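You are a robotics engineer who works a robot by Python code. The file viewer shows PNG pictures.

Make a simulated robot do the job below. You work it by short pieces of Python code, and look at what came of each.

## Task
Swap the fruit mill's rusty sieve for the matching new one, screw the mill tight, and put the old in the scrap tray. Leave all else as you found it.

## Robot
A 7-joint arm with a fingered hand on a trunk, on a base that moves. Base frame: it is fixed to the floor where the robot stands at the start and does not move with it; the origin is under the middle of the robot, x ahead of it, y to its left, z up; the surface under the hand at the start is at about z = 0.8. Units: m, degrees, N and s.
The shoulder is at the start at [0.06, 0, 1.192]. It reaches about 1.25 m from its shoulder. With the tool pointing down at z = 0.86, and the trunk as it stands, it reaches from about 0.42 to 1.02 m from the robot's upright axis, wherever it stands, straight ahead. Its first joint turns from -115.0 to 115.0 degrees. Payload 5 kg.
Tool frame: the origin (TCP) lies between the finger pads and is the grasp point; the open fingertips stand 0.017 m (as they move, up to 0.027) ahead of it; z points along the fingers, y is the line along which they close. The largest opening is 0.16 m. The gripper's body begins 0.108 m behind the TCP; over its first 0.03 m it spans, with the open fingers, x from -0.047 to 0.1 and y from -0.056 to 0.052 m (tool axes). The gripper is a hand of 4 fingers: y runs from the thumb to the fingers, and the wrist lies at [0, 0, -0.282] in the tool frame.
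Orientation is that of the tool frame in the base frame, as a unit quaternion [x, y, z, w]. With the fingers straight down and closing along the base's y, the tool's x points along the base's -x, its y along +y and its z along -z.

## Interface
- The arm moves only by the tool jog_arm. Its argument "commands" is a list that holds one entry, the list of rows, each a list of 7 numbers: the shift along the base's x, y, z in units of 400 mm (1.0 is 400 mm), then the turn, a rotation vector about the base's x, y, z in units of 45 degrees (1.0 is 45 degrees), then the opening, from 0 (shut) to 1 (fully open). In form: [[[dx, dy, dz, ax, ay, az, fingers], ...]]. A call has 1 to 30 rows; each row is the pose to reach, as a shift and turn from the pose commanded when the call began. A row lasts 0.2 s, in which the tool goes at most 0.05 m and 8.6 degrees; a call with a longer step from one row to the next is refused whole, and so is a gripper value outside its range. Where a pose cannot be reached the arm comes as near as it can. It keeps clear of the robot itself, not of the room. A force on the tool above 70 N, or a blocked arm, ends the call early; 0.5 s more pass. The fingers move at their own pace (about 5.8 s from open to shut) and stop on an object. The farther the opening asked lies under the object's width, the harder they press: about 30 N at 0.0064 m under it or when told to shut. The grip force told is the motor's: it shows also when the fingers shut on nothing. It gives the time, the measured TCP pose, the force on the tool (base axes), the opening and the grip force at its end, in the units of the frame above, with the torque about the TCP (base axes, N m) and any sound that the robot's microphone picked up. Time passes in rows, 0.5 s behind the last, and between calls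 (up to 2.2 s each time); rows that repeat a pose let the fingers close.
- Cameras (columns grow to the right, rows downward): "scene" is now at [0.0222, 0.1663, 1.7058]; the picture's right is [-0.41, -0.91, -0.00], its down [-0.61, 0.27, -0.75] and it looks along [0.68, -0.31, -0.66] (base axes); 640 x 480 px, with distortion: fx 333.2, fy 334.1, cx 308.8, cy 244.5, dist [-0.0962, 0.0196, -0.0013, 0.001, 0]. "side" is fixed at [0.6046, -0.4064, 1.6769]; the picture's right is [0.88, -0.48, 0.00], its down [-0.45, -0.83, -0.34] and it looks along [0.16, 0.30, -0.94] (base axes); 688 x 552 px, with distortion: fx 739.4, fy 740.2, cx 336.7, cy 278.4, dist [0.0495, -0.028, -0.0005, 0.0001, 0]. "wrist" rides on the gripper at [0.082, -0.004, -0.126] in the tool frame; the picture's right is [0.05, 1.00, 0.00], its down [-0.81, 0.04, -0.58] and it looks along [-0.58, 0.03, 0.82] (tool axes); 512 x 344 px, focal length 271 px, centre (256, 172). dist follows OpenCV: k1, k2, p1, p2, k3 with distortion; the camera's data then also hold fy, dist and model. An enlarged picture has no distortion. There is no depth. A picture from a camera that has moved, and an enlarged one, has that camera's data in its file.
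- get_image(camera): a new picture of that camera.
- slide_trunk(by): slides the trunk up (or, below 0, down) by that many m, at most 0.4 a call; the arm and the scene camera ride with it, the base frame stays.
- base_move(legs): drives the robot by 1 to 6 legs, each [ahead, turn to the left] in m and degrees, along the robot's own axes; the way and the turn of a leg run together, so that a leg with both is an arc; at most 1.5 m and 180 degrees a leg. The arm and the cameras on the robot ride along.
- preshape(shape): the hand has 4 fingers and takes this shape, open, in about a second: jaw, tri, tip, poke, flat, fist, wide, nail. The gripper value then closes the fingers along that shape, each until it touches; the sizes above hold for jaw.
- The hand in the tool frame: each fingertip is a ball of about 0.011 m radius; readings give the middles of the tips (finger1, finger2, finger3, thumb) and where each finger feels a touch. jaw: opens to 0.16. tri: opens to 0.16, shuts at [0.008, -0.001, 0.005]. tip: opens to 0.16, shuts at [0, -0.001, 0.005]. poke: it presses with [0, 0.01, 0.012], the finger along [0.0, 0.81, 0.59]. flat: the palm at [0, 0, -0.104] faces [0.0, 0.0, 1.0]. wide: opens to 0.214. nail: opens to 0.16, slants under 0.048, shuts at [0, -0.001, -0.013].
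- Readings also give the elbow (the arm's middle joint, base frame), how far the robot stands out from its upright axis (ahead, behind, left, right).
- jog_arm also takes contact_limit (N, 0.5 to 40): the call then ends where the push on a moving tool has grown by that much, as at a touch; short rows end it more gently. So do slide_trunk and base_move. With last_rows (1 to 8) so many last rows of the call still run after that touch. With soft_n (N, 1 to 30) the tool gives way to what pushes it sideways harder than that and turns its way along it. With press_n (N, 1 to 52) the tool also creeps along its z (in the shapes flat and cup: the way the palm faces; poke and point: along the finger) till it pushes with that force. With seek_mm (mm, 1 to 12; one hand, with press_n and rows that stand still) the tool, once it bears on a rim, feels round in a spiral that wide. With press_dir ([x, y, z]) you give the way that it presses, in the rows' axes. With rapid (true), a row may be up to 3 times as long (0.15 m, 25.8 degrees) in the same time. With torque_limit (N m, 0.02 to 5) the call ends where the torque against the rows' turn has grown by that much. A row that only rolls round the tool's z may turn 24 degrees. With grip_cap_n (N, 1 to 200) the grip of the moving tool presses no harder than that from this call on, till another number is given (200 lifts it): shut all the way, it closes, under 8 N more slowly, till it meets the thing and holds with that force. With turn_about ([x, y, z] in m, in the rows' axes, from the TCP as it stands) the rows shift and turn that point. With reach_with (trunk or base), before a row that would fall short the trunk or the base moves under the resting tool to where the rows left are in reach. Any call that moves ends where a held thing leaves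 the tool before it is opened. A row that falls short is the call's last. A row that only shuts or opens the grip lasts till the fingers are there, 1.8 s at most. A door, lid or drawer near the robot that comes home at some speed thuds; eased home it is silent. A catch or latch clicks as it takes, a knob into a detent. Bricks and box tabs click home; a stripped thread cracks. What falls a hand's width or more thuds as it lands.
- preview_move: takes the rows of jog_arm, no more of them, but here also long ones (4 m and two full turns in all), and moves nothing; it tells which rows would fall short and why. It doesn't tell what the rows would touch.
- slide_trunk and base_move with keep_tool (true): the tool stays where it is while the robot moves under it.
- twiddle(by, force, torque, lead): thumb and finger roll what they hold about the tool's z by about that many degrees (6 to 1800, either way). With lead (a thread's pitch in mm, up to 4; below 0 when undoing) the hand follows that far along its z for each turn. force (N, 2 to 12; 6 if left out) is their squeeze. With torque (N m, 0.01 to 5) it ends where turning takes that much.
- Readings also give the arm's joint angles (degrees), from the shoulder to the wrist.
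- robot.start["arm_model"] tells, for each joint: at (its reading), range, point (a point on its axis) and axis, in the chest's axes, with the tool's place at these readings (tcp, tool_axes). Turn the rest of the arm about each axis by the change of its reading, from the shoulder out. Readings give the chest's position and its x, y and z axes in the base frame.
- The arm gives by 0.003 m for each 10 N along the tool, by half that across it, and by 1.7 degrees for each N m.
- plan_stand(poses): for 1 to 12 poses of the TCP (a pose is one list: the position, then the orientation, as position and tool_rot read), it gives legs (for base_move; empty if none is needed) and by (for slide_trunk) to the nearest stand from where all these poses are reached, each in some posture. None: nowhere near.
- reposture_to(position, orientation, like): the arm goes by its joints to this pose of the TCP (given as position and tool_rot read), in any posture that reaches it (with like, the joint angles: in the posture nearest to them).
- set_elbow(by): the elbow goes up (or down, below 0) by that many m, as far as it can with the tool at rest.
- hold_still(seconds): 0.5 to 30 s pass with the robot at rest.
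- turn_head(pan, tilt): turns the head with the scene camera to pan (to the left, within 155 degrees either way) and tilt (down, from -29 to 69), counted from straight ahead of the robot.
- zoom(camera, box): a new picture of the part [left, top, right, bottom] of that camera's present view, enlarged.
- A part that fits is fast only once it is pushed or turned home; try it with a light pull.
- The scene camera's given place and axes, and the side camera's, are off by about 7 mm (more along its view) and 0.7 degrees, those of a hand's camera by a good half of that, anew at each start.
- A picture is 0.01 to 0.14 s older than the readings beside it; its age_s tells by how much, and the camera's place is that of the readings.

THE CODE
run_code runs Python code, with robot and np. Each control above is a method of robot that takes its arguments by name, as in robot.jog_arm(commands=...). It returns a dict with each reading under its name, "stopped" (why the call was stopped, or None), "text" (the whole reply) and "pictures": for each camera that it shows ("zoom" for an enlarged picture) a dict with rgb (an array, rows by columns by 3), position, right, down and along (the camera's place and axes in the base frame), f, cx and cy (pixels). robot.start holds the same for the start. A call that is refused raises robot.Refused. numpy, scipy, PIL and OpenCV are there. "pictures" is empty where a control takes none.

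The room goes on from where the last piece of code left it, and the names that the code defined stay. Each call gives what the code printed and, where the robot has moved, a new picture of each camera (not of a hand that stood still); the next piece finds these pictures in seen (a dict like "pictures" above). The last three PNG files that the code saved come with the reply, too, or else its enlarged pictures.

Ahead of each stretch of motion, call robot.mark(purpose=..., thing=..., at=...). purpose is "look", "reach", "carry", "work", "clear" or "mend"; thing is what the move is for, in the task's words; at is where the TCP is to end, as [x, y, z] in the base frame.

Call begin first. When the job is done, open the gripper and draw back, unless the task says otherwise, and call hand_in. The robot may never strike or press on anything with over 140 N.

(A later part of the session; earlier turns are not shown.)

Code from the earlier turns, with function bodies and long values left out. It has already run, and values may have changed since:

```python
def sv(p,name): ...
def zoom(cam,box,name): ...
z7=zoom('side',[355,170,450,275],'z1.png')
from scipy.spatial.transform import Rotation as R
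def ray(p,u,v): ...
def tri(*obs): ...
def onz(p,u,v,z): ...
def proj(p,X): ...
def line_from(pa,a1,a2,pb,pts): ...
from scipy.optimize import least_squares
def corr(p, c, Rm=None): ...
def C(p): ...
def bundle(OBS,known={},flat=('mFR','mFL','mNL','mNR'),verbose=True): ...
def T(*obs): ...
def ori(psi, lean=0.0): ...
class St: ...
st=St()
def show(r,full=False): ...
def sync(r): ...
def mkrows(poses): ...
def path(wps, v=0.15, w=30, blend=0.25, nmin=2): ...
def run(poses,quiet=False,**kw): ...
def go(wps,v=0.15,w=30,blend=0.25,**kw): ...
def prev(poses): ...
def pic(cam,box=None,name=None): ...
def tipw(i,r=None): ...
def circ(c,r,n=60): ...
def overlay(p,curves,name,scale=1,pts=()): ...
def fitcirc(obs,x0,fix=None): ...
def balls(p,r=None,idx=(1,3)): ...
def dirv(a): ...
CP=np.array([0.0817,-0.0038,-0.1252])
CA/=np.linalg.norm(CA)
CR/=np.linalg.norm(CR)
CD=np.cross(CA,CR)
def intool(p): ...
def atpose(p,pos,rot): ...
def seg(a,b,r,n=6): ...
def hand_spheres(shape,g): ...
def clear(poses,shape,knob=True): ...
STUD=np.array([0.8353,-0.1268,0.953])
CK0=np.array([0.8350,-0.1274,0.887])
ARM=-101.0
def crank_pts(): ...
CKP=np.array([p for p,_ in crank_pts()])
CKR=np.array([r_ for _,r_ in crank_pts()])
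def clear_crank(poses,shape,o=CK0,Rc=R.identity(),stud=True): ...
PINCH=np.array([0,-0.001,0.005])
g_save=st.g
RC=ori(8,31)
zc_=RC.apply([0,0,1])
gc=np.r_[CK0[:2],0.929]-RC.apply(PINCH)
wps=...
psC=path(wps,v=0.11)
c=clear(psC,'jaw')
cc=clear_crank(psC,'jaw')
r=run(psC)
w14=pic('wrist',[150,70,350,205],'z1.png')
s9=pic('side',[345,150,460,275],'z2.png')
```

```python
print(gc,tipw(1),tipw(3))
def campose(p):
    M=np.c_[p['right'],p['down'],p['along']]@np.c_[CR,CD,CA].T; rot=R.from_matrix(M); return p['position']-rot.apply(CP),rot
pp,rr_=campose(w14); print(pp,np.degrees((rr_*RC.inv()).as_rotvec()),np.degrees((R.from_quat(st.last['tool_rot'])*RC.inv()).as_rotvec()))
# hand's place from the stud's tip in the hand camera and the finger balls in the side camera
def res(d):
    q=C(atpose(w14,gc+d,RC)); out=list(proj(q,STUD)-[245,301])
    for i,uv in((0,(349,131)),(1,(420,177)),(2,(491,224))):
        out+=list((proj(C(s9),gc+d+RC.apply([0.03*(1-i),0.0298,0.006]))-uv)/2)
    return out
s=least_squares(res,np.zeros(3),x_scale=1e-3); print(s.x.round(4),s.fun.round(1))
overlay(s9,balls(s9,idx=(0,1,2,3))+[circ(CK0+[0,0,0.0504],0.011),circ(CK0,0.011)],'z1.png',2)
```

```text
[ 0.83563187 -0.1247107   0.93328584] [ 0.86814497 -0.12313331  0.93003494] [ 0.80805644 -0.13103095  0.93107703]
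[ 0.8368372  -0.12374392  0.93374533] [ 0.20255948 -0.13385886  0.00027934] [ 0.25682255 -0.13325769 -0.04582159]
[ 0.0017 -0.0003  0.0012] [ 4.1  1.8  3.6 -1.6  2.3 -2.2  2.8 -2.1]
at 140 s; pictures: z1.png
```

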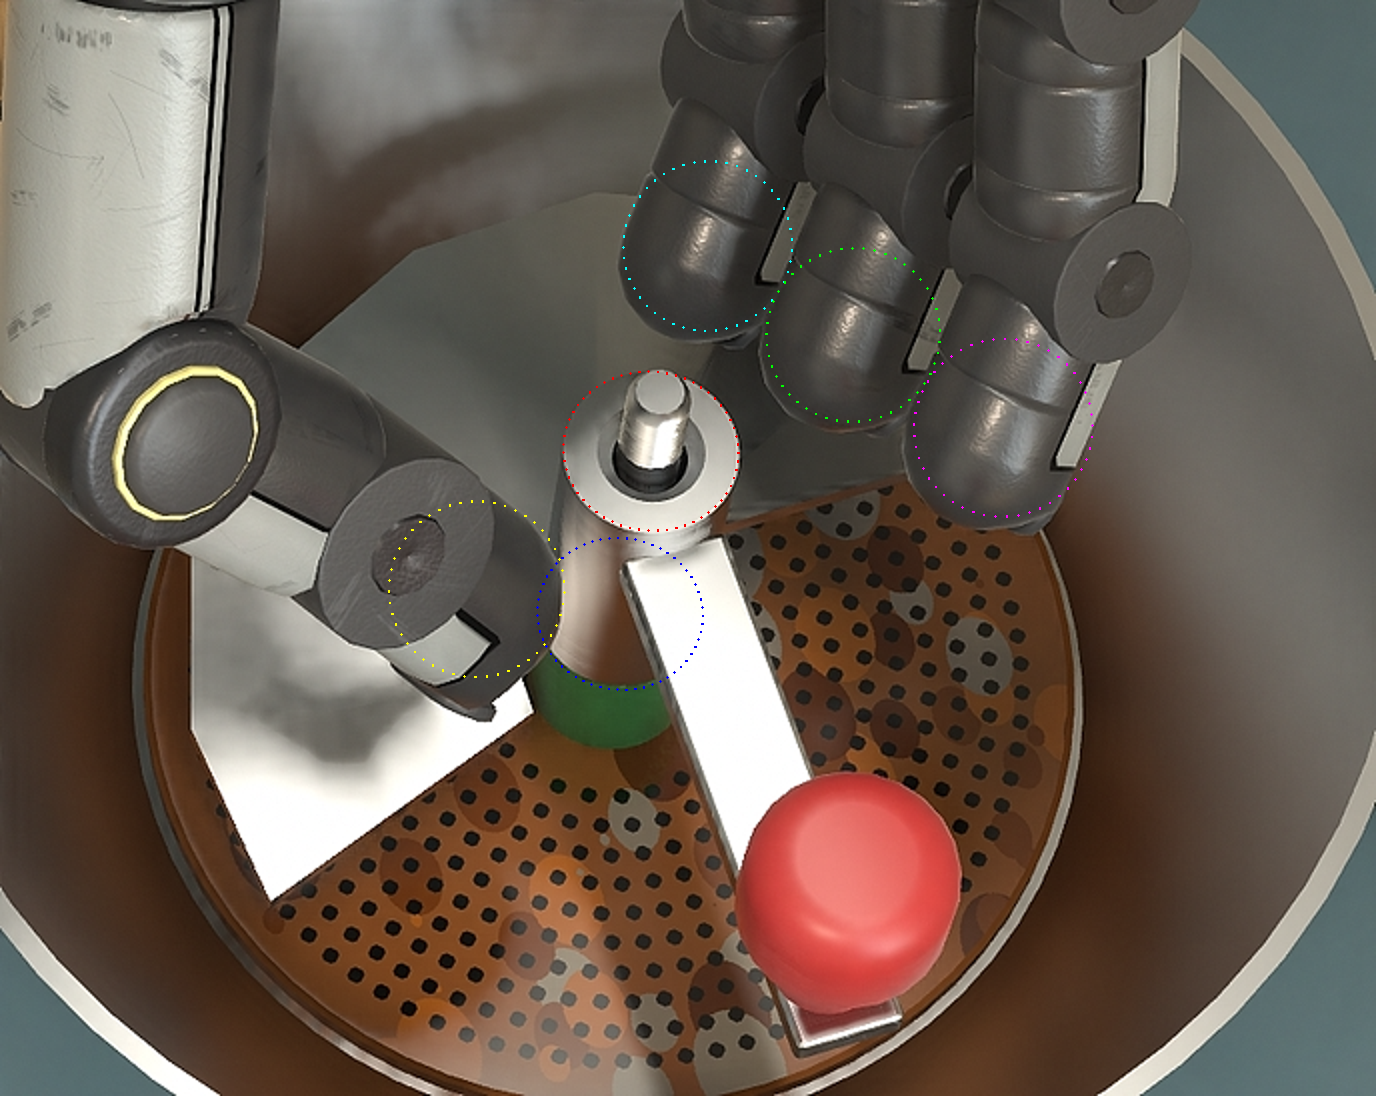

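```python
p1=gc+[-0.0013,0,-0.001]
r=run([(p1,RC,0.028),(p1,RC,0.014),(p1,RC,0.014)],grip_cap_n=18)
w15=pic('wrist',[150,0,350,240],'z1.png'); s10=pic('side',[345,150,460,275],'z2.png')
```

```text
t: 141.8
position: [0.8331, -0.1242, 0.9329]
tool_rot: [0.634, 0.726, -0.173, 0.202]
contact_force: [-3.4, 0.1, 0.3]
mean force: [-2.44, 0.11, -0.28]
torque: [-0.01, -0.05, 0.01]
grip_width: 0.0163
grasp_force: 14.7
shape: jaw
fingertips: [[0.03, 0.0106, 0.0035], [0.0, 0.0225, 0.0068], [-0.0294, 0.0107, 0.0036], [-0.0003, -0.0179, 0.0037]]
touch: [-, [0.0, 0.0147, 0.0071], -, [-0.0011, -0.0086, 0.0036]]
joint angles: [-14.4, 51.3, -19.7, 87.6, -23.4, 41.8, 11.8]
elbow: [0.4681, 0.0896, 1.4717]
joints allow a turn about the tool's z of: [220.0, -210.0]
trunk travel left (down, up): [-0.547, 0.443]
robot x, y, heading: [-0.0004, 0.0011, -0.2]
stands out: [0.902, 0.31, 0.35, 0.35]
chest position: [-0.0002, -0.0, 1.1913]
chest axes: [[1.0, 0.0, 0.0], [0.0, 1.0, -0.0001], [0.0, 0.0001, 1.0]]
head pan, tilt: [-24.1, 41.6]
at 142 s; pictures: scene, wrist, side, z1.png, z2.png
```

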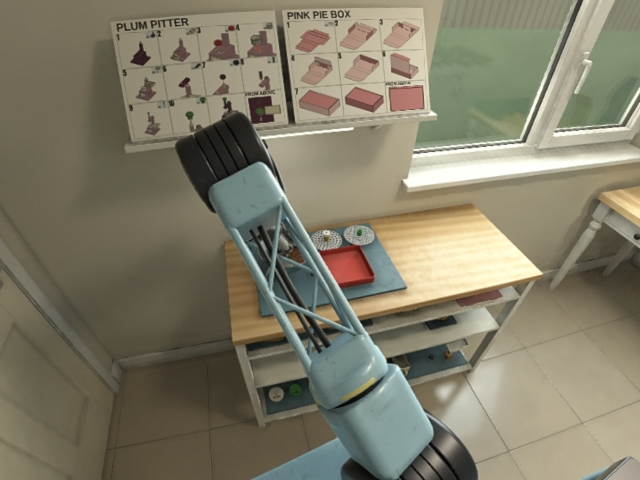

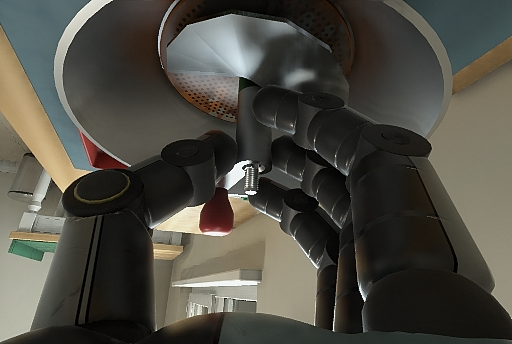

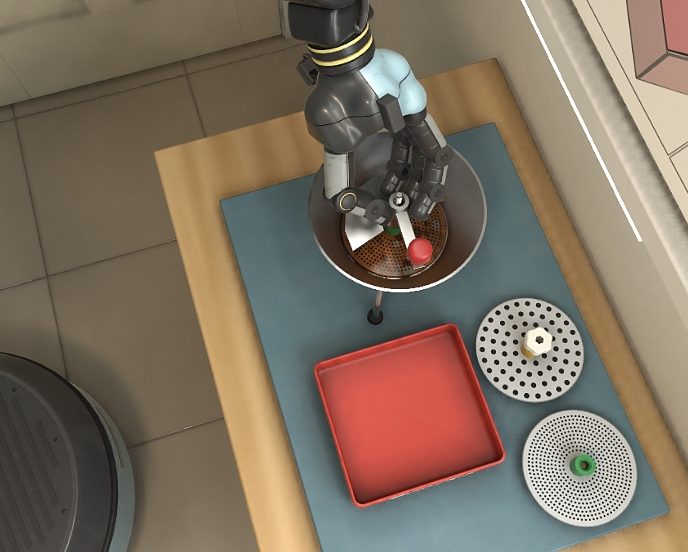

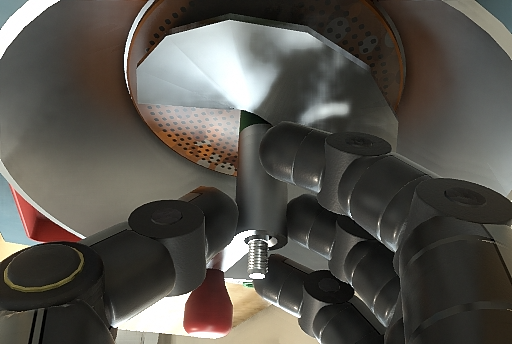

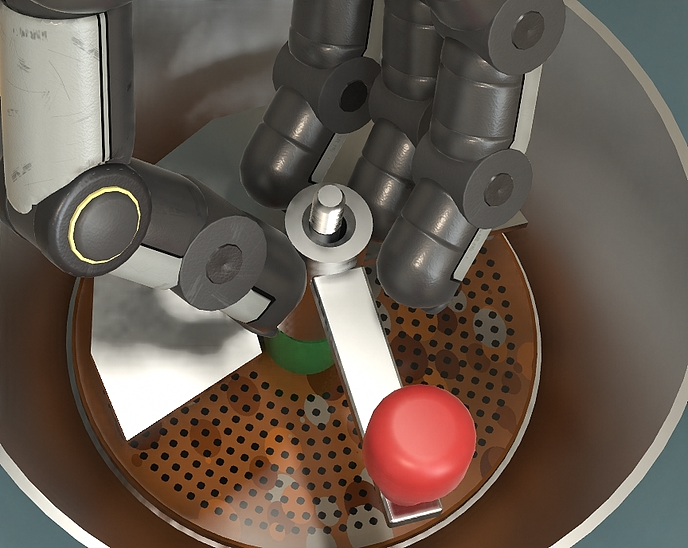

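```python
PARK=np.array([0.68,-0.60])
robot.mark(purpose='carry',thing="the mill's crank",at=[0.68,-0.60,0.867])
p2=p1+[-0.002,0,0]
r=go([(p2+[0,0,0.008],RC,0.014),(p2+[0,0,0.075],RC,0.014)],v=0.06)
w16=pic('wrist',[150,0,350,240],'z1.png'); s11=pic('side',[345,125,470,275],'z2.png'); r16=r; cmd16=(st.p.copy(),st.r)
```

```text
t: 144.3
position: [0.8322, -0.1248, 1.008]
tool_rot: [0.632, 0.728, -0.173, 0.202]
contact_force: [-0.5, 0.7, -0.6]
torque: [-0.03, 0.02, -0.01]
grip_width: 0.0138
grasp_force: 0.1
shape: jaw
fingertips: [[0.0303, 0.0169, 0.0059], [-0.0002, 0.0169, 0.0075], [-0.03, 0.0165, 0.0073], [-0.0004, -0.0193, 0.0043]]
joint angles: [-14.3, 45.5, -19.6, 87.3, -23.1, 47.0, 8.5]
elbow: [0.4346, 0.0806, 1.5143]
joints allow a turn about the tool's z of: [220.0, -200.0]
trunk travel left (down, up): [-0.547, 0.443]
robot x, y, heading: [-0.0004, 0.0011, -0.2]
stands out: [0.902, 0.31, 0.35, 0.35]
chest position: [-0.0001, -0.0, 1.1913]
chest axes: [[1.0, 0.0, -0.0001], [0.0, 1.0, -0.0001], [0.0001, 0.0001, 1.0]]
head pan, tilt: [-24.1, 41.6]
stopped in row 9: the held thing left the tool; the commanded pose is now the measured one
at 144 s; pictures: scene, wrist, side, z1.png, z2.png
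```

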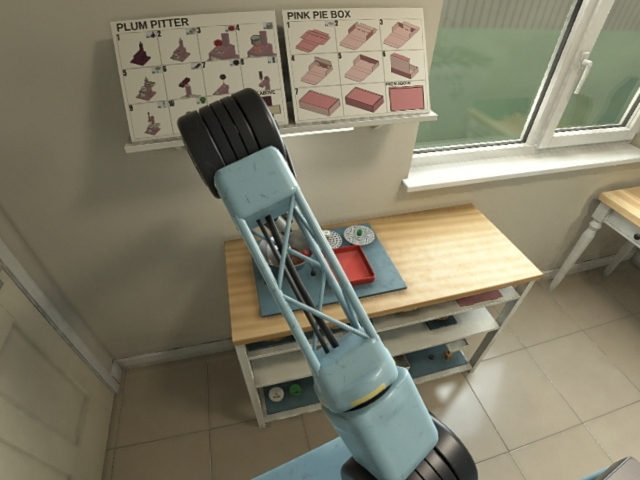

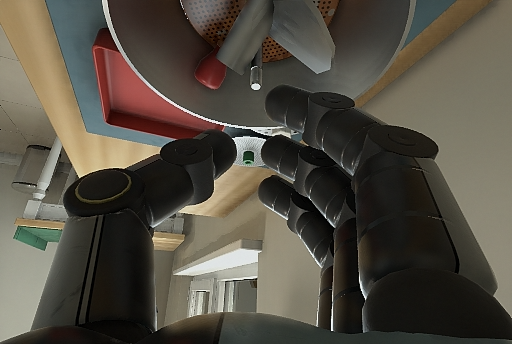

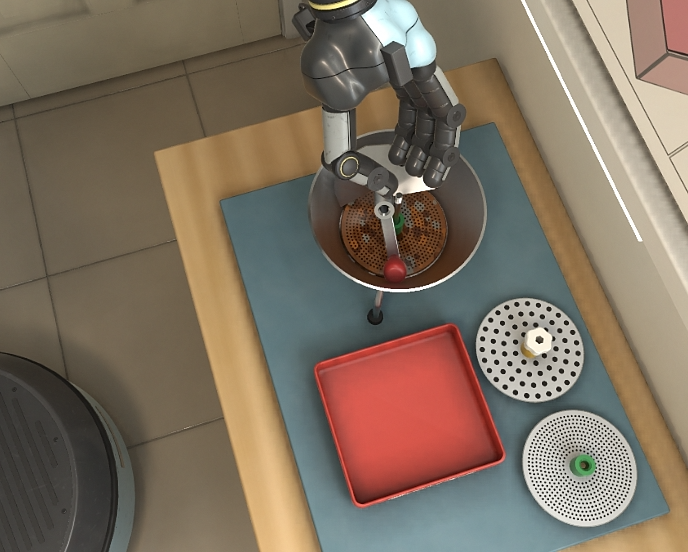

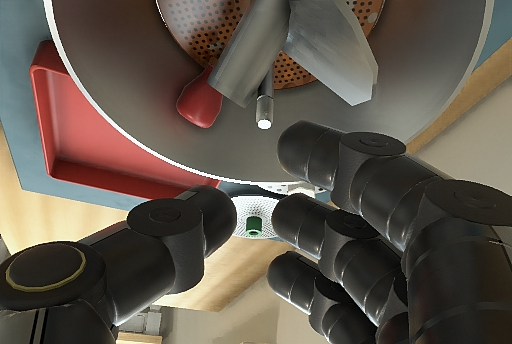

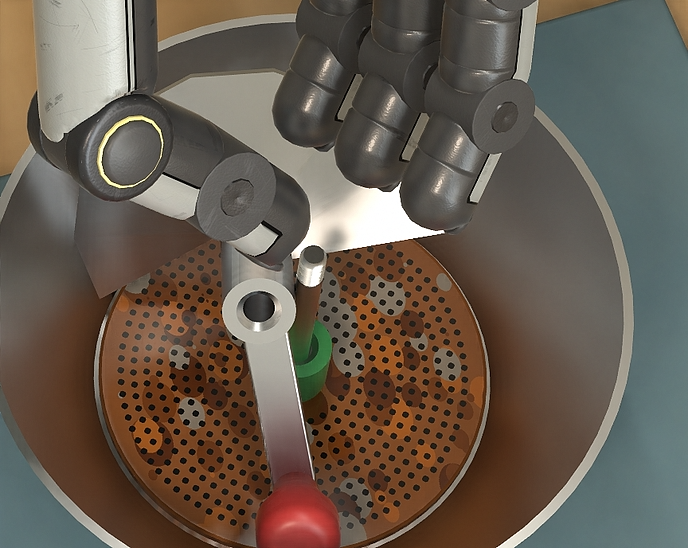

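```python
w17=pic('wrist',[175,0,355,120],'z1.png'); s12=pic('side',[325,155,465,295],'z2.png'); c11=pic('scene',[255,222,320,275],'z3.png')
```

```text
at 144 s; pictures: z1.png, z2.png, z3.png
```

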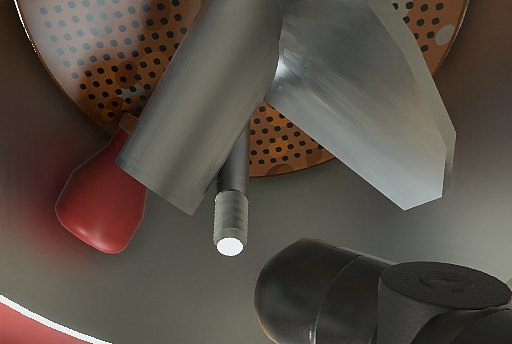

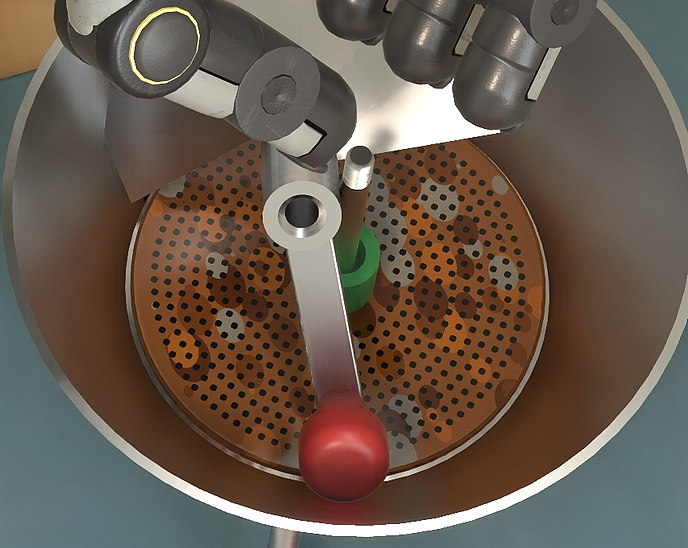

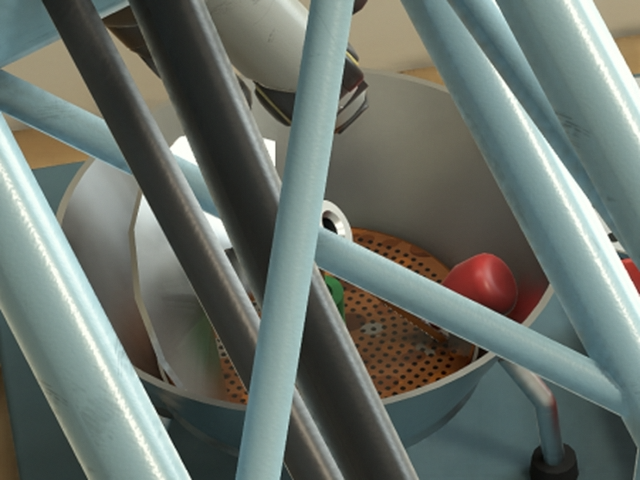

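```python
vz=[(192,868),(96,662),(96,440),(188,240),(360,93),(576,24),(800,41),(992,138),(1120,302)]
CK0=np.array([0.8350,-0.1274,0.887])
M={}
for i,(u,v) in enumerate(vz):
    X=onz(C(z7),u/2,v/2,0.8697+(0.9061-0.8697)*i/8); M['H%d'%i]=X-CK0; d=X-CK0; print(i,round(np.hypot(*d[:2]),4),round(np.degrees(np.arctan2(d[1],d[0])),1))
M['top']=np.array([0.8347,-0.1277,0.9374])-CK0; M['bot']=np.zeros(3)
M['knob']=np.array([0.8221,-0.1945,0.9625])-CK0
M['knobc']=M['knob']-[0,0,0.008]
M['E1']=np.array([0.8138,-0.2025,0.9288])-CK0
M['E2']=onz(C(z7),472,500,0.9288)-CK0
M['A1']=onz(C(z7),307,231,0.9288)-CK0; M['A2']=onz(C(z7),366,214,0.9288)-CK0
M['B0']=onz(C(z7),251,321,0.8697)-CK0
print({k:v.round(4) for k,v in M.items()})
def ln(a,b,n=15): return np.linspace(a,b,n)
def crank_curves(o,Rc):
    cs=[np.vstack([ln(M['H%d'%i],M['H%d'%(i+1)],10) for i in range(8)]+[ln(M['H0'],M['B0']),ln(M['H8'],M['H8']*[.21,.21,1])]),
        np.vstack([circ(M['top'],0.011,40),circ(M['top'],0.0065,25)]),circ(M['bot'],0.011,40),
        np.vstack([ln(M['A1'],M['E1']),ln(M['A2'],M['E2']),ln(M['E1'],M['E2'],5)]),np.vstack([circ(M['knobc'],0.013,30),circ(M['knob'],0.008,20)])]
    return [o+Rc.apply(c) for c in cs]
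def fitcrank(obs,o0,R0_):
    def res(v):
        return np.ravel([(proj(C(p),v[:3]+R.from_rotvec(v[3:]).apply(M[k]))-[u,w])*wt for p,k,u,w,wt in obs])
    s=least_squares(res,np.r_[o0,R0_.as_rotvec()],x_scale=[1e-3]*3+[.02]*3); Rc=R.from_rotvec(s.x[3:]); a=Rc.apply([0,0,1])
    print('o',s.x[:3].round(4),'tilt',np.degrees(np.arccos(a[2])).round(1),'toward',np.degrees(np.arctan2(a[1],a[0])).round(0),'rotvec',np.degrees(s.x[3:]).round(1),'res',s.fun.round(1))
    return s.x[:3],Rc
pp,_=campose(w17); pos16=(pp+np.array(r16['position'])+p2+[0.0007,0,0.076])/3
w17p=atpose(w17,pos16,RC)
o1,Rc1=fitcrank([(s12,'top',302,214,1),(s12,'H0',131,203,1),(s12,'H1',105,138,1),(s12,'knobc',344,455,.5),(w17p,'top',155,190,1),(w17p,'H8',405,209,.5),(w17p,'knobc',100,212,.3),(c11,'knobc',487,282,.3),(c11,'H8',275,141,.5)],[0.84,-0.09,0.9],R.from_rotvec([0.6,-0.3,-0.2]))
for p,n in((w17p,'z1.png'),(s12,'z2.png'),(c11,'z3.png')): overlay(p,crank_curves(o1,Rc1),n,2)
```

```text
0 0.0578 -171.8
1 0.058 162.8
2 0.0584 137.7
3 0.0589 113.0
4 0.059 88.0
5 0.0591 63.4
6 0.0591 38.7
7 0.0589 14.2
8 0.0584 -11.0
{'H0': array([-0.0572, -0.0082, -0.0173]), 'H1': array([-0.0554,  0.0172, -0.0128]), 'H2': array([-0.0432,  0.0393, -0.0082]), 'H3': array([-0.023 ,  0.0542, -0.0036]), 'H4': array([0.002 , 0.059 , 0.0009]), 'H5': array([0.0265, 0.0529, 0.0054]), 'H6': array([0.0461, 0.0369, 0.01  ]), 'H7': array([0.0571, 0.0145, 0.0146]), 'H8': array([ 0.0573, -0.0112,  0.0191]), 'top': array([-0.0003, -0.0003,  0.0504]), 'bot': array([0., 0., 0.]), 'knob': array([-0.0129, -0.0671,  0.0755]), 'knobc': array([-0.0129, -0.0671,  0.0675]), 'E1': array([-0.0212, -0.0751,  0.0418]), 'E2': array([-0.0088, -0.0778,  0.0418]), 'A1': array([-0.008 , -0.0089,  0.0418]), 'A2': array([ 0.005 , -0.0115,  0.0418]), 'B0':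 array([-0.0129, -0.0012, -0.0173])}
o [ 0.8361 -0.0964  0.9064] tilt 50.1 toward -122.0 rotvec [ 44.2 -23.7  -6.9] res [-2.   2.   0.1  1.1 -1.2 -1.  -1.  -0.8  2.1  0.   2.5  1.  -0.2  1.3
 -0.2  0.4  1.3 -1.3]
at 144 s; pictures: z1.png, z2.png, z3.png
```

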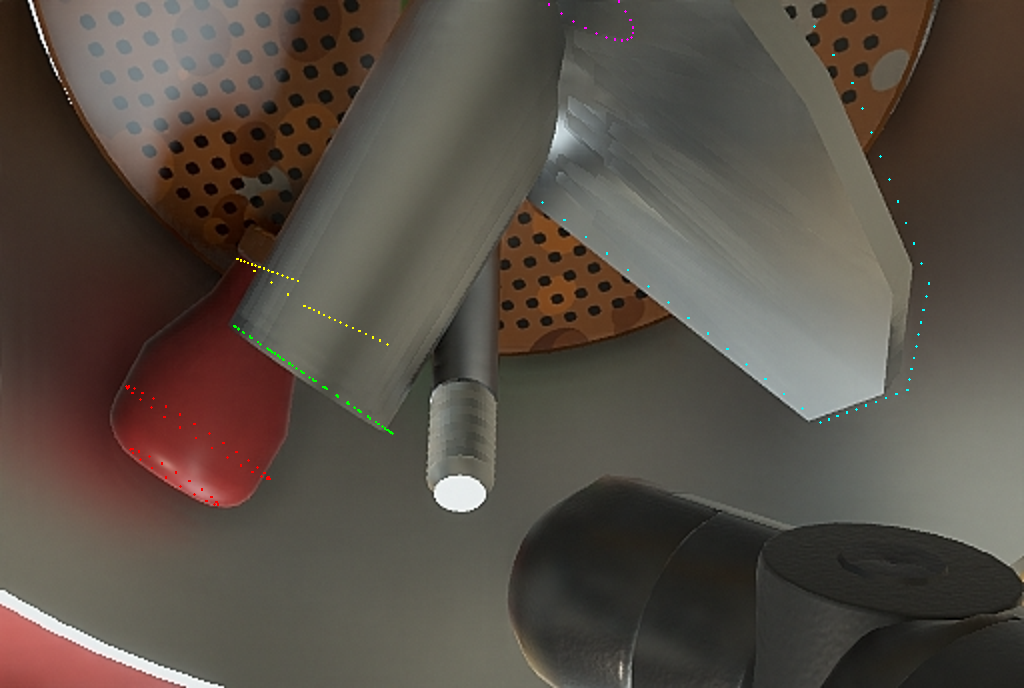

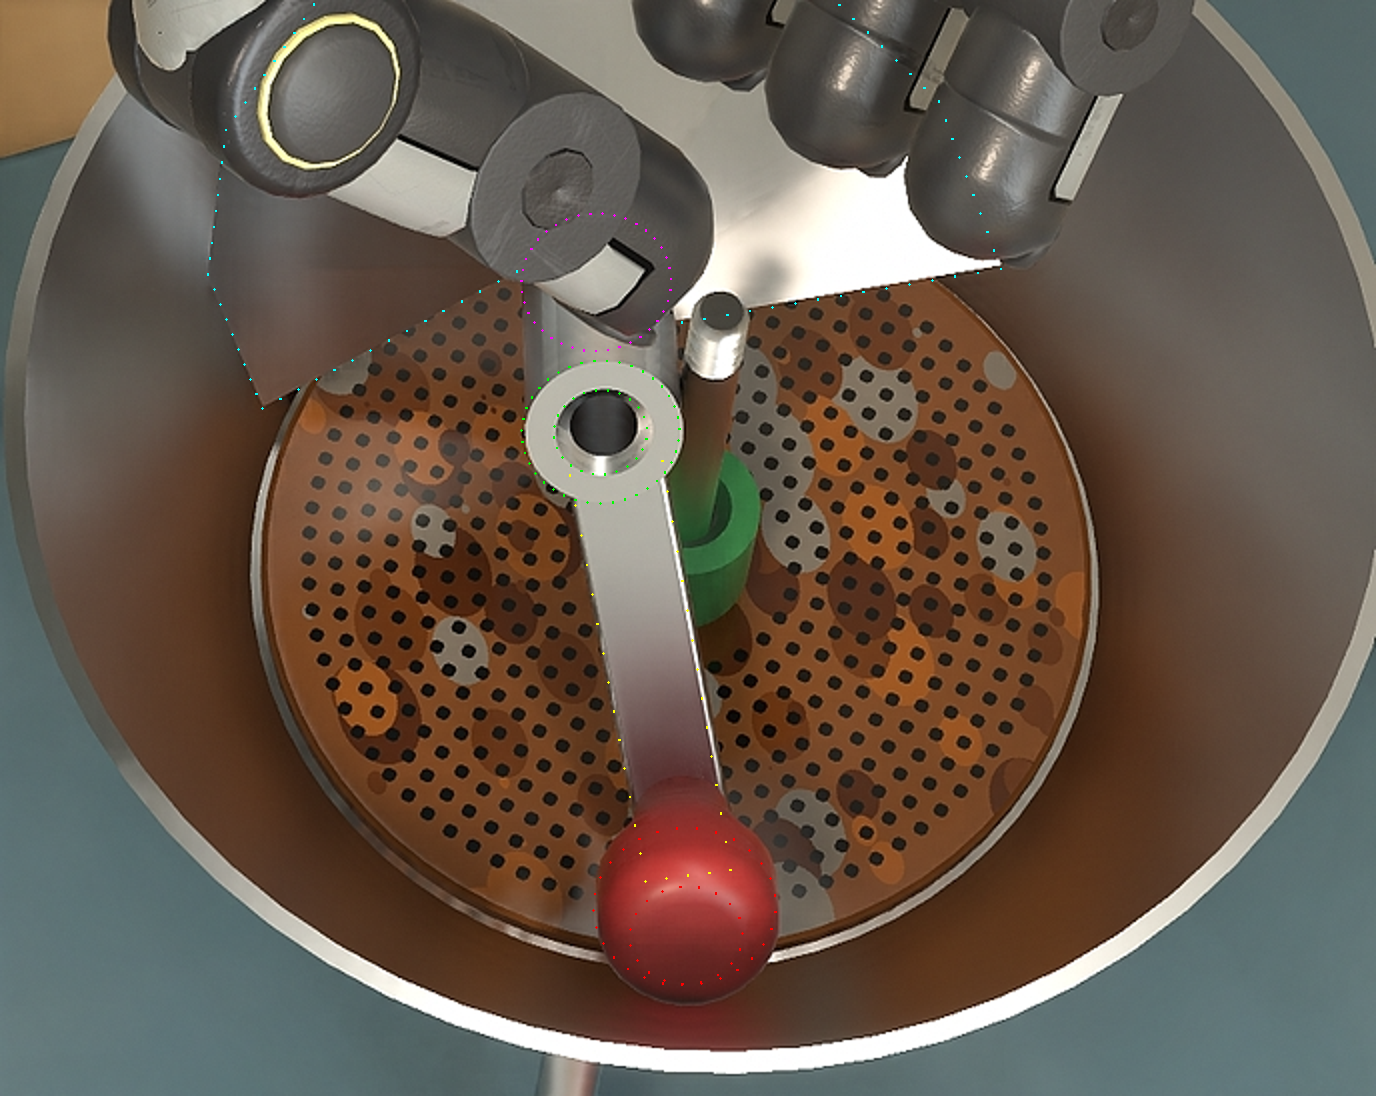

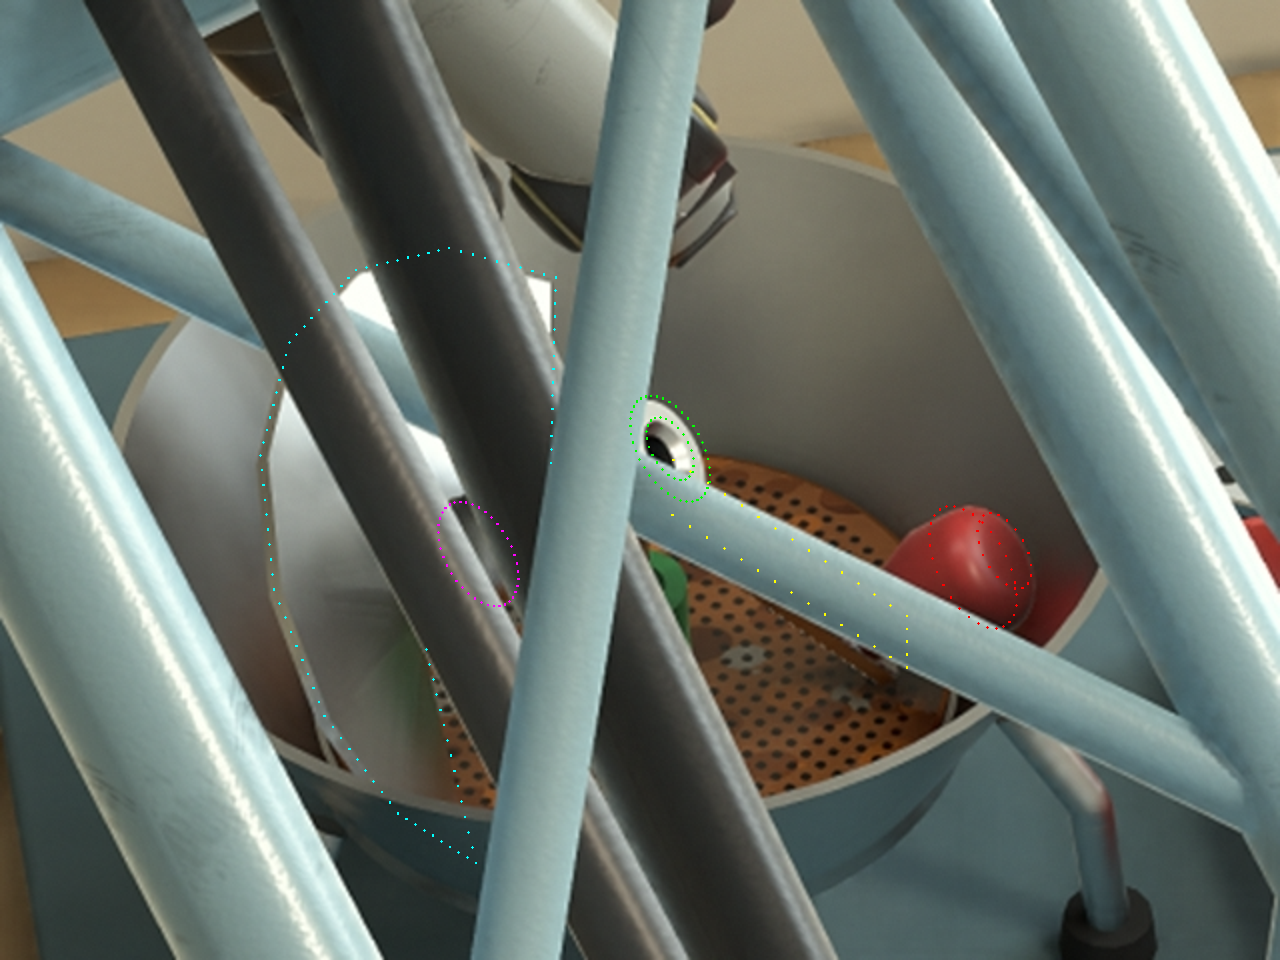

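```python
def hand_spheres(shape,g,tips=True):
    s=[]
    def finger(x,g):
        yt=g/2+0.011; a=[x,yt,0.006]; b=[x,0.033+0.34*g,-0.015-0.06*g]; c=[x,0.047+0.17*g,-0.06]
        return seg(a,b,0.0115,5)[0 if tips else 2:]+seg(b,c,0.0125)+seg(c,[x,0.04,-0.11],0.014,5)
    s+=finger(0,g)
    for x in(-.03,.03):
        if shape=='jaw' or (shape=='tri' and x>0): s+=finger(x,g)
        else:
            s+=seg([x,0.124,-0.014],[x,0.045,-0.11],0.013,9)
            if shape=='tip': s+=seg([x,0.095,0.005],[x,0.045,-0.11],0.013,9)
    a=[0,-g/2-0.013,0.004]; b=[0,-0.024-0.42*g,-0.017]; c=[0,-0.052-0.24*g,-0.048]
    s+=seg(a,b,0.013,4)[0 if tips else 2:]+seg(b,c,0.015)+seg(c,[0,-0.04,-0.11],0.017)
    s+=[(np.array([0,0,-0.15]),0.055),(np.array([0.085,-0.004,-0.13]),0.022)]+seg([0,0,-0.2],[0,0,-0.282],0.045,3)
    return s
def bladept(a,r_):
    z=-0.018+0.0364*(188.2-a)/199.2; k=-0.0364/np.radians(199.2)/r_
    n=np.array([0,0,1.])-k*dirv(a+90); return dirv(a)*r_+[0,0,z],n/np.linalg.norm(n)
nb=np.sum(CKR>0.0015)
STUDP=np.array([[*STUD[:2],z] for z in np.linspace(0.89,0.95,13)])
def other_clear(p,r_,g,o,Rc,shape='jaw'):
    sp=hand_spheres(shape,g); c=p+r_.apply(np.array([s[0] for s in sp])); a=np.array([s[1] for s in sp])
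    pts=o+Rc.apply(CKP[:nb])
    return ((np.linalg.norm(c[:,None]-pts[None],axis=2)-CKR[:nb]-a[:,None]).min().round(3),(np.linalg.norm(c[:,None]-STUDP[None],axis=2)-0.004-a[:,None]).min().round(3))
def blade_grasp(a,r_,gam,side,mis=0):
    b,n=bladept(a,r_); y=n*side; z=R.from_rotvec(n*np.radians(gam)).apply(-dirv(a)); Rg=R.from_matrix(np.c_[np.cross(y,z),y,z])*R.from_rotvec([np.radians(mis),0,0])
    return b-Rg.apply(PINCH),Rg
res_=[]
for side in (1,-1):
  for a in (35,50,65,80,95):
    for gam in (-45,-30,-15,0,15,30,45):
        t,Rg=blade_grasp(a,0.042,gam,side); p=o1+Rc1.apply(t); rr_=Rc1*Rg
        c=clear([(p,rr_,0.016)],'jaw',False); oc=other_clear(p,rr_,0.016,o1,Rc1); zt_=-rr_.apply([0,0,1])
        res_.append((min(c['bowl'][0],*oc,c['shelf'][0],c['wall'][0]),side,a,gam,c['bowl'][0],float(oc[0]),float(oc[1]),c['shelf'][0],c['wall'][0],round(np.degrees(np.arccos(zt_[2]))),round(np.degrees(np.arctan2(zt_[1],zt_[0])))))
for x in sorted(res_,reverse=True)[:25]: print(x)
from scipy.spatial import ConvexHull
HP=np.array([M['H%d'%i]-[0,0,0.0015] for i in range(9)]+[dirv(188.2-24.9*i)*0.0129+[0,0,M['H%d'%i][2]-0.0015] for i in range(9)]+[M['E1']-[0,0,0.004],M['E2']-[0,0,0.004]]+list(circ([0,0,0],0.011,13)[:-1])+list(circ(M['knobc'],0.0135,13)[:-1])+list(circ(M['knob'],0.009,13)[:-1])+list(circ(M['top'],0.011,13)[:-1]))
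hull=ConvexHull(HP)
for com in ([0,0.005,0.015],[0,0,0.02],[-0.001,-0.005,0.022],[-0.002,-0.01,0.028],[-0.003,-0.018,0.035]):
    for sx,eq in zip(hull.simplices,hull.equations):
        n=eq[:3]; h=-(n@com+eq[3]); f=com+n*h; A=np.c_[HP[sx].T]; w=np.linalg.lstsq(np.r_[A,[[1,1,1]]],np.r_[f,1],rcond=None)[0]
        if (w>0).all(): print(com,sorted(sx),'tilt',np.degrees(np.arccos(-n[2])).round(),'toward',np.degrees(np.arctan2(n[1],n[0])).round(),'h',h.round(4),w.round(2))
```

```text
(0.006, 1, 80, -30, 0.006, 0.01, 0.009, 0.058, 0.064, 36, 32)
(0.006, 1, 65, 0, 0.006, 0.019, 0.015, 0.07, 0.101, 40, 57)
(0.006, 1, 65, -15, 0.006, 0.018, 0.01, 0.069, 0.048, 39, 34)
(0.005, 1, 80, -15, 0.005, 0.018, 0.014, 0.066, 0.114, 36, 58)
(0.004, 1, 50, 15, 0.004, 0.019, 0.018, 0.078, 0.086, 44, 57)
(0.004, 1, 50, 0, 0.004, 0.019, 0.013, 0.09, 0.032, 42, 35)
(0.003, 1, 95, -45, 0.003, 0.003, 0.009, 0.053, 0.079, 33, 31)
(0.003, 1, 80, 0, 0.003, 0.019, 0.02, 0.101, 0.142, 42, 80)
(np.float64(0.003), 1, 80, -45, 0.006, 0.003, 0.003, 0.105, 0.017, 40, 9)
(0.003, 1, 65, 15, 0.003, 0.019, 0.022, 0.103, 0.128, 45, 78)
(0.002, 1, 50, 30, 0.002, 0.017, 0.018, 0.105, 0.115, 49, 77)
(0.001, 1, 95, -30, 0.001, 0.01, 0.015, 0.066, 0.125, 33, 59)
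(0.001, 1, 65, -30, 0.006, 0.01, 0.004, 0.109, 0.001, 42, 11)
(0.001, -1, 80, -45, 0.001, 0.015, 0.029, 0.106, 0.016, 40, 9)
(0.0, 1, 80, 15, 0.0, 0.019, 0.026, 0.144, 0.174, 51, 97)
(0.0, 1, 65, 30, 0.0, 0.017, 0.024, 0.146, 0.161, 54, 94)
(-0.0, 1, 35, 30, -0.0, 0.017, 0.013, 0.091, 0.073, 47, 56)
(0.0, 1, 35, 15, 0.0, 0.019, 0.013, 0.114, 0.02, 46, 36)
(0.0, -1, 65, -15, 0.0, 0.019, 0.024, 0.07, 0.047, 39, 34)
(0.0, -1, 65, -30, 0.002, 0.019, 0.024, 0.11, 0.0, 42, 11)
(-0.001, 1, 95, -15, -0.001, 0.018, 0.019, 0.099, 0.154, 39, 82)
(-0.001, -1, 50, 0, -0.001, 0.019, 0.018, 0.093, 0.032, 42, 35)
(-0.002, 1, 50, 45, -0.002, 0.009, 0.018, 0.152, 0.148, 56, 93)
(-0.002, 1, 35, 45, -0.002, 0.009, 0.013, 0.111, 0.104, 51, 75)
(-0.002, -1, 80, -30, -0.002, 0.019, 0.03, 0.059, 0.063, 36, 32)
[0, 0.005, 0.015] [np.int32(8), np.int32(9), np.int32(19)] tilt 40.0 toward -60.0 h 0.0256 [0.64 0.06 0.3 ]
[0, 0.005, 0.015] [np.int32(2), np.int32(49), np.int32(61)] tilt 127.0 toward 155.0 h 0.0283 [0.02 0.32 0.66]
[0, 0.005, 0.015] [np.int32(7), np.int32(8), np.int32(9)] tilt 28.0 toward -19.0 h 0.0254 [0.24 0.66 0.1 ]
[0, 0.005, 0.015] [np.int32(6), np.int32(7), np.int32(9)] tilt 24.0 toward 2.0 h 0.0254 [0.27 0.66 0.07]
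[0, 0.005, 0.015] [np.int32(4), np.int32(5), np.int32(59)] tilt 133.0 toward 86.0 h 0.0285 [0.05 0.69 0.27]
[0, 0.005, 0.015] [np.int32(3), np.int32(4), np.int32(60)] tilt 131.0 toward 110.0 h 0.0277 [0.67 0.15 0.17]
[0, 0.005, 0.015] [np.int32(2), np.int32(3), np.int32(60)] tilt 128.0 toward 135.0 h 0.0275 [0.69 0.11 0.2 ]
[0, 0, 0.02] [np.int32(8), np.int32(9), np.int32(19)] tilt 40.0 toward -60.0 h 0.0266 [0.57 0.13 0.3 ]
[0, 0, 0.02] [np.int32(2), np.int32(49), np.int32(61)] tilt 127.0 toward 155.0 h 0.027 [0.08 0.27 0.65]
[0, 0, 0.02] [np.int32(7), np.int32(8), np.int32(9)] tilt 28.0 toward -19.0 h 0.029 [0.03 0.64 0.33]
[0, 0, 0.02] [np.int32(5), np.int32(6), np.int32(58)] tilt 136.0 toward 62.0 h 0.0293 [0.19 0.01 0.8 ]
[0, 0, 0.02] [np.int32(4), np.int32(5), np.int32(59)] tilt 133.0 toward 86.0 h 0.0286 [0.06 0.79 0.16]
[0, 0, 0.02] [np.int32(3), np.int32(4), np.int32(60)] tilt 131.0 toward 110.0 h 0.028 [0.77 0.12 0.1 ]
[0, 0, 0.02] [np.int32(2), np.int32(60), np.int32(61)] tilt 128.0 toward 135.0 h 0.0272 [0.55 0.22 0.22]
[0, 0, 0.02] [np.int32(6), np.int32(57), np.int32(58)] tilt 139.0 toward 45.0 h 0.0297 [0.19 0.19 0.62]
[0, 0, 0.02] [np.int32(7), np.int32(45), np.int32(57)] tilt 142.0 toward 16.0 h 0.0304 [0.03 0.79 0.19]
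[-0.001, -0.005, 0.022] [np.int32(8), np.int32(9), np.int32(19)] tilt 40.0 toward -60.0 h 0.0257 [0.53 0.2  0.28]
[-0.001, -0.005, 0.022] [np.int32(2), np.int32(49), np.int32(61)] tilt 127.0 toward 155.0 h 0.0268 [0.15 0.27 0.58]
[-0.001, -0.005, 0.022] [np.int32(5), np.int32(6), np.int32(58)] tilt 136.0 toward 62.0 h 0.0312 [0.07 0.06 0.87]
[-0.001, -0.005, 0.022] [np.int32(4), np.int32(5), np.int32(59)] tilt 133.0 toward 86.0 h 0.0309 [0.03 0.86 0.12]
[-0.001, -0.005, 0.022] [np.int32(5), np.int32(58), np.int32(59)] tilt 136.0 toward 75.0 h 0.031 [0.13 0.62 0.25]
[-0.001, -0.005, 0.022] [np.int32(6), np.int32(57), np.int32(58)] tilt 139.0 toward 45.0 h 0.0309 [0.8  0.12 0.08]
[-0.001, -0.005, 0.022] [np.int32(6), np.int32(7), np.int32(57)] tilt 139.0 toward 38.0 h 0.0309 [0.87 0.08 0.05]
[-0.001, -0.005, 0.022] [np.int32(7), np.int32(45), np.int32(57)] tilt 142.0 toward 16.0 h 0.0302 [0.1  0.71 0.19]
[-0.001, -0.005, 0.022] [np.int32(47), np.int32(58), np.int32(59)] tilt 160.0 toward 75.0 h 0.0319 [0.07 0.4  0.53]
[-0.001, -0.005, 0.022] [np.int32(47), np.int32(59), np.int32(60)] tilt 158.0 toward 105.0 h 0.0319 [0.05 0.57 0.38]
[-0.001, -0.005, 0.022] [np.int32(45), np.int32(57), np.int32(58)] tilt 157.0 toward 45.0 h 0.0318 [0.03 0.76 0.21]
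[-0.002, -0.01, 0.028] [np.int32(8), np.int32(9), np.int32(19)] tilt 40.0 toward -60.0 h 0.0279 [0.46 0.28 0.27]
[-0.002, -0.01, 0.028] [np.int32(2), np.int32(49), np.int32(61)] tilt 127.0 toward 155.0 h 0.0242 [0.22 0.22 0.56]
[-0.002, -0.01, 0.028] [np.int32(5), np.int32(58), np.int32(59)] tilt 136.0 toward 75.0 h 0.0303 [0.02 0.37 0.61]
[-0.002, -0.01, 0.028] [np.int32(7), np.int32(45), np.int32(57)] tilt 142.0 toward 16.0 h 0.0269 [0.18 0.67 0.15]
[-0.002, -0.01, 0.028] [np.int32(47), np.int32(58), np.int32(59)] tilt 160.0 toward 75.0 h 0.028 [0.16 0.35 0.5 ]
[-0.002, -0.01, 0.028] [np.int32(47), np.int32(59), np.int32(60)] tilt 158.0 toward 105.0 h 0.028 [0.15 0.46 0.39]
[-0.002, -0.01, 0.028] [np.int32(45), np.int32(57), np.int32(58)] tilt 157.0 toward 45.0 h 0.028 [0.13 0.5  0.37]
[-0.003, -0.018, 0.035] [np.int32(8), np.int32(19), np.int32(42)] tilt 85.0 toward -46.0 h 0.0385 [0.13 0.39 0.49]
[-0.003, -0.018, 0.035] [np.int32(8), np.int32(9), np.int32(19)] tilt 40.0 toward -60.0 h 0.0291 [0.35 0.39 0.25]
[-0.003, -0.018, 0.035] [np.int32(2), np.int32(49), np.int32(61)] tilt 127.0 toward 155.0 h 0.022 [0.32 0.17 0.51]
[-0.003, -0.018, 0.035] [np.int32(7), np.int32(45), np.int32(57)] tilt 142.0 toward 16.0 h 0.0233 [0.3  0.58 0.12]
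[-0.003, -0.018, 0.035] [np.int32(47), np.int32(58), np.int32(59)] tilt 160.0 toward 75.0 h 0.0241 [0.29 0.15 0.56]
[-0.003, -0.018, 0.035] [np.int32(47), np.int32(59), np.int32(60)] tilt 158.0 toward 105.0 h 0.0243 [0.29 0.26 0.46]
[-0.003, -0.018, 0.035] [np.int32(40), np.int32(41), np.int32(52)] tilt 119.0 toward -105.0 h 0.0709 [0.17 0.81 0.02]
[-0.003, -0.018, 0.035] [np.int32(45), np.int32(57), np.int32(58)] tilt 157.0 toward 45.0 h 0.0241 [0.27 0.32 0.41]
at 144 s; pictures: none, as the robot has not moved
```

```python
nrest=np.cross(HP[8]-HP[9],HP[19]-HP[9]); nrest/=np.linalg.norm(nrest); nrest*=np.sign(nrest[2])
def rest_rot(delta=0):
    ax_=np.cross(nrest,[0,0,1]); Rr=R.from_rotvec(ax_/np.linalg.norm(ax_)*np.arccos(nrest[2]))
    e=Rr.apply(HP[8]-HP[19]); e/=np.linalg.norm(e); return R.from_rotvec(e*np.radians(delta))*Rr
print([(rest_rot(d).apply(HP[[8,9,19,0]])[:,2]).round(3) for d in (0,10)])
res_=[]
for side in (1,-1):
  for a in (65,80,95):
    for gam in (-30,-15,0):
      for mis in (0,8,16):
        t,Rg=blade_grasp(a,0.042,gam,side,mis*side); p=o1+Rc1.apply(t); rr_=Rc1*Rg
        c=clear([(p,rr_,0.016)],'jaw',False); oc=other_clear(p,rr_,0.016,o1,Rc1); zt_=-rr_.apply([0,0,1])
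        tb=[]
        for d in (0,10):
            Rr=rest_rot(d); z0=Rr.apply(HP)[:,2].min()
            tb.append(round(float(min(Rr.apply(t+Rg.apply(c_))[2]-a_-z0 for c_,a_ in hand_spheres('jaw',0.016))),3))
        res_.append((float(min(c['bowl'][0],*oc,c['shelf'][0],c['wall'][0])),side,a,gam,mis,'bowl',c['bowl'][0],'tube',float(oc[0]),'stud',float(oc[1]),'shelf',c['shelf'][0],c['wall'][0],round(np.degrees(np.arccos(zt_[2]))),round(np.degrees(np.arctan2(zt_[1],zt_[0]))),tb))
for x in sorted(res_,reverse=True)[:30]: print(x)
```

```text
[array([-0.011, -0.011, -0.011, -0.   ]), array([-0.02 , -0.008, -0.02 ,  0.007])]
(0.012, 1, 80, 0, 16, 'bowl', 0.012, 'tube', 0.013, 'stud', 0.016, 'shelf', 0.078, 0.16, 29, 97, [0.007, 0.02])
(0.011, 1, 65, 0, 16, 'bowl', 0.016, 'tube', 0.013, 'stud', 0.011, 'shelf', 0.047, 0.12, 25, 66, [0.003, 0.014])
(0.011, 1, 65, 0, 8, 'bowl', 0.011, 'tube', 0.016, 'stud', 0.014, 'shelf', 0.055, 0.11, 32, 61, [-0.006, 0.008])
(0.01, 1, 80, -15, 8, 'bowl', 0.01, 'tube', 0.015, 'stud', 0.012, 'shelf', 0.054, 0.123, 29, 62, [0.002, 0.017])
(0.01, -1, 65, -30, 16, 'bowl', 0.01, 'tube', 0.015, 'stud', 0.022, 'shelf', 0.038, 0.048, 28, -2, [-0.02, -0.014])
(0.009, 1, 80, -15, 16, 'bowl', 0.013, 'tube', 0.013, 'stud', 0.009, 'shelf', 0.05, 0.133, 21, 68, [0.007, 0.02])
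(0.008, 1, 80, 0, 8, 'bowl', 0.008, 'tube', 0.016, 'stud', 0.018, 'shelf', 0.085, 0.151, 35, 87, [0.005, 0.018])
(0.008, 1, 65, -15, 8, 'bowl', 0.013, 'tube', 0.015, 'stud', 0.008, 'shelf', 0.043, 0.069, 31, 32, [-0.012, 0.0])
(0.007, 1, 95, -15, 16, 'bowl', 0.007, 'tube', 0.013, 'stud', 0.015, 'shelf', 0.085, 0.172, 26, 102, [0.01, 0.025])
(0.007, 1, 95, -30, 8, 'bowl', 0.007, 'tube', 0.008, 'stud', 0.012, 'shelf', 0.058, 0.135, 25, 63, [0.008, 0.022])
(0.007, -1, 65, -15, 16, 'bowl', 0.007, 'tube', 0.014, 'stud', 0.022, 'shelf', 0.028, 0.092, 23, 30, [-0.014, -0.008])
(0.007, -1, 65, -30, 8, 'bowl', 0.007, 'tube', 0.017, 'stud', 0.023, 'shelf', 0.071, 0.022, 35, 6, [-0.024, -0.019])
(0.006, 1, 80, -30, 8, 'bowl', 0.011, 'tube', 0.008, 'stud', 0.006, 'shelf', 0.039, 0.086, 28, 30, [-0.005, 0.009])
(0.006, 1, 80, -30, 0, 'bowl', 0.006, 'tube', 0.01, 'stud', 0.009, 'shelf', 0.058, 0.064, 36, 32, [-0.013, 0.001])
(0.006, 1, 65, 0, 0, 'bowl', 0.006, 'tube', 0.019, 'stud', 0.015, 'shelf', 0.07, 0.101, 40, 57, [-0.015, -0.001])
(0.006, 1, 65, -15, 0, 'bowl', 0.006, 'tube', 0.018, 'stud', 0.01, 'shelf', 0.069, 0.048, 39, 34, [-0.021, -0.008])
(0.005, 1, 95, 0, 16, 'bowl', 0.005, 'tube', 0.013, 'stud', 0.022, 'shelf', 0.139, 0.205, 38, 118, [0.01, 0.025])
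(0.005, 1, 95, -30, 16, 'bowl', 0.009, 'tube', 0.005, 'stud', 0.009, 'shelf', 0.056, 0.145, 18, 70, [0.01, 0.024])
(0.005, 1, 80, -15, 0, 'bowl', 0.005, 'tube', 0.018, 'stud', 0.014, 'shelf', 0.066, 0.114, 36, 58, [-0.008, 0.008])
(0.005, 1, 65, -15, 16, 'bowl', 0.018, 'tube', 0.013, 'stud', 0.005, 'shelf', 0.028, 0.093, 23, 30, [-0.002, 0.009])
(0.004, 1, 95, -15, 8, 'bowl', 0.004, 'tube', 0.016, 'stud', 0.018, 'shelf', 0.087, 0.163, 32, 90, [0.008, 0.022])
(0.004, -1, 65, -15, 8, 'bowl', 0.004, 'tube', 0.017, 'stud', 0.023, 'shelf', 0.044, 0.068, 31, 32, [-0.019, -0.012])
(0.003, 1, 80, 0, 0, 'bowl', 0.003, 'tube', 0.019, 'stud', 0.02, 'shelf', 0.101, 0.142, 42, 80, [-0.004, 0.014])
(0.003, 1, 80, -30, 16, 'bowl', 0.015, 'tube', 0.005, 'stud', 0.003, 'shelf', 0.028, 0.111, 20, 26, [0.005, 0.017])
(0.003, -1, 65, 0, 16, 'bowl', 0.003, 'tube', 0.014, 'stud', 0.021, 'shelf', 0.047, 0.144, 25, 66, [-0.009, -0.001])
(0.002, 1, 65, -30, 8, 'bowl', 0.013, 'tube', 0.008, 'stud', 0.002, 'shelf', 0.069, 0.023, 35, 6, [-0.019, -0.009])
(0.002, -1, 80, -30, 16, 'bowl', 0.002, 'tube', 0.015, 'stud', 0.028, 'shelf', 0.029, 0.11, 20, 26, [-0.01, -0.001])
(0.001, 1, 95, 0, 8, 'bowl', 0.001, 'tube', 0.016, 'stud', 0.023, 'shelf', 0.14, 0.197, 43, 108, [0.008, 0.023])
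(0.001, 1, 95, -30, 0, 'bowl', 0.001, 'tube', 0.01, 'stud', 0.015, 'shelf', 0.066, 0.125, 33, 59, [-0.002, 0.016])
(0.001, 1, 65, -30, 0, 'bowl', 0.006, 'tube', 0.01, 'stud', 0.004, 'shelf', 0.109, 0.001, 42, 11, [-0.027, -0.024])
at 144 s; pictures: none, as the robot has not moved
```

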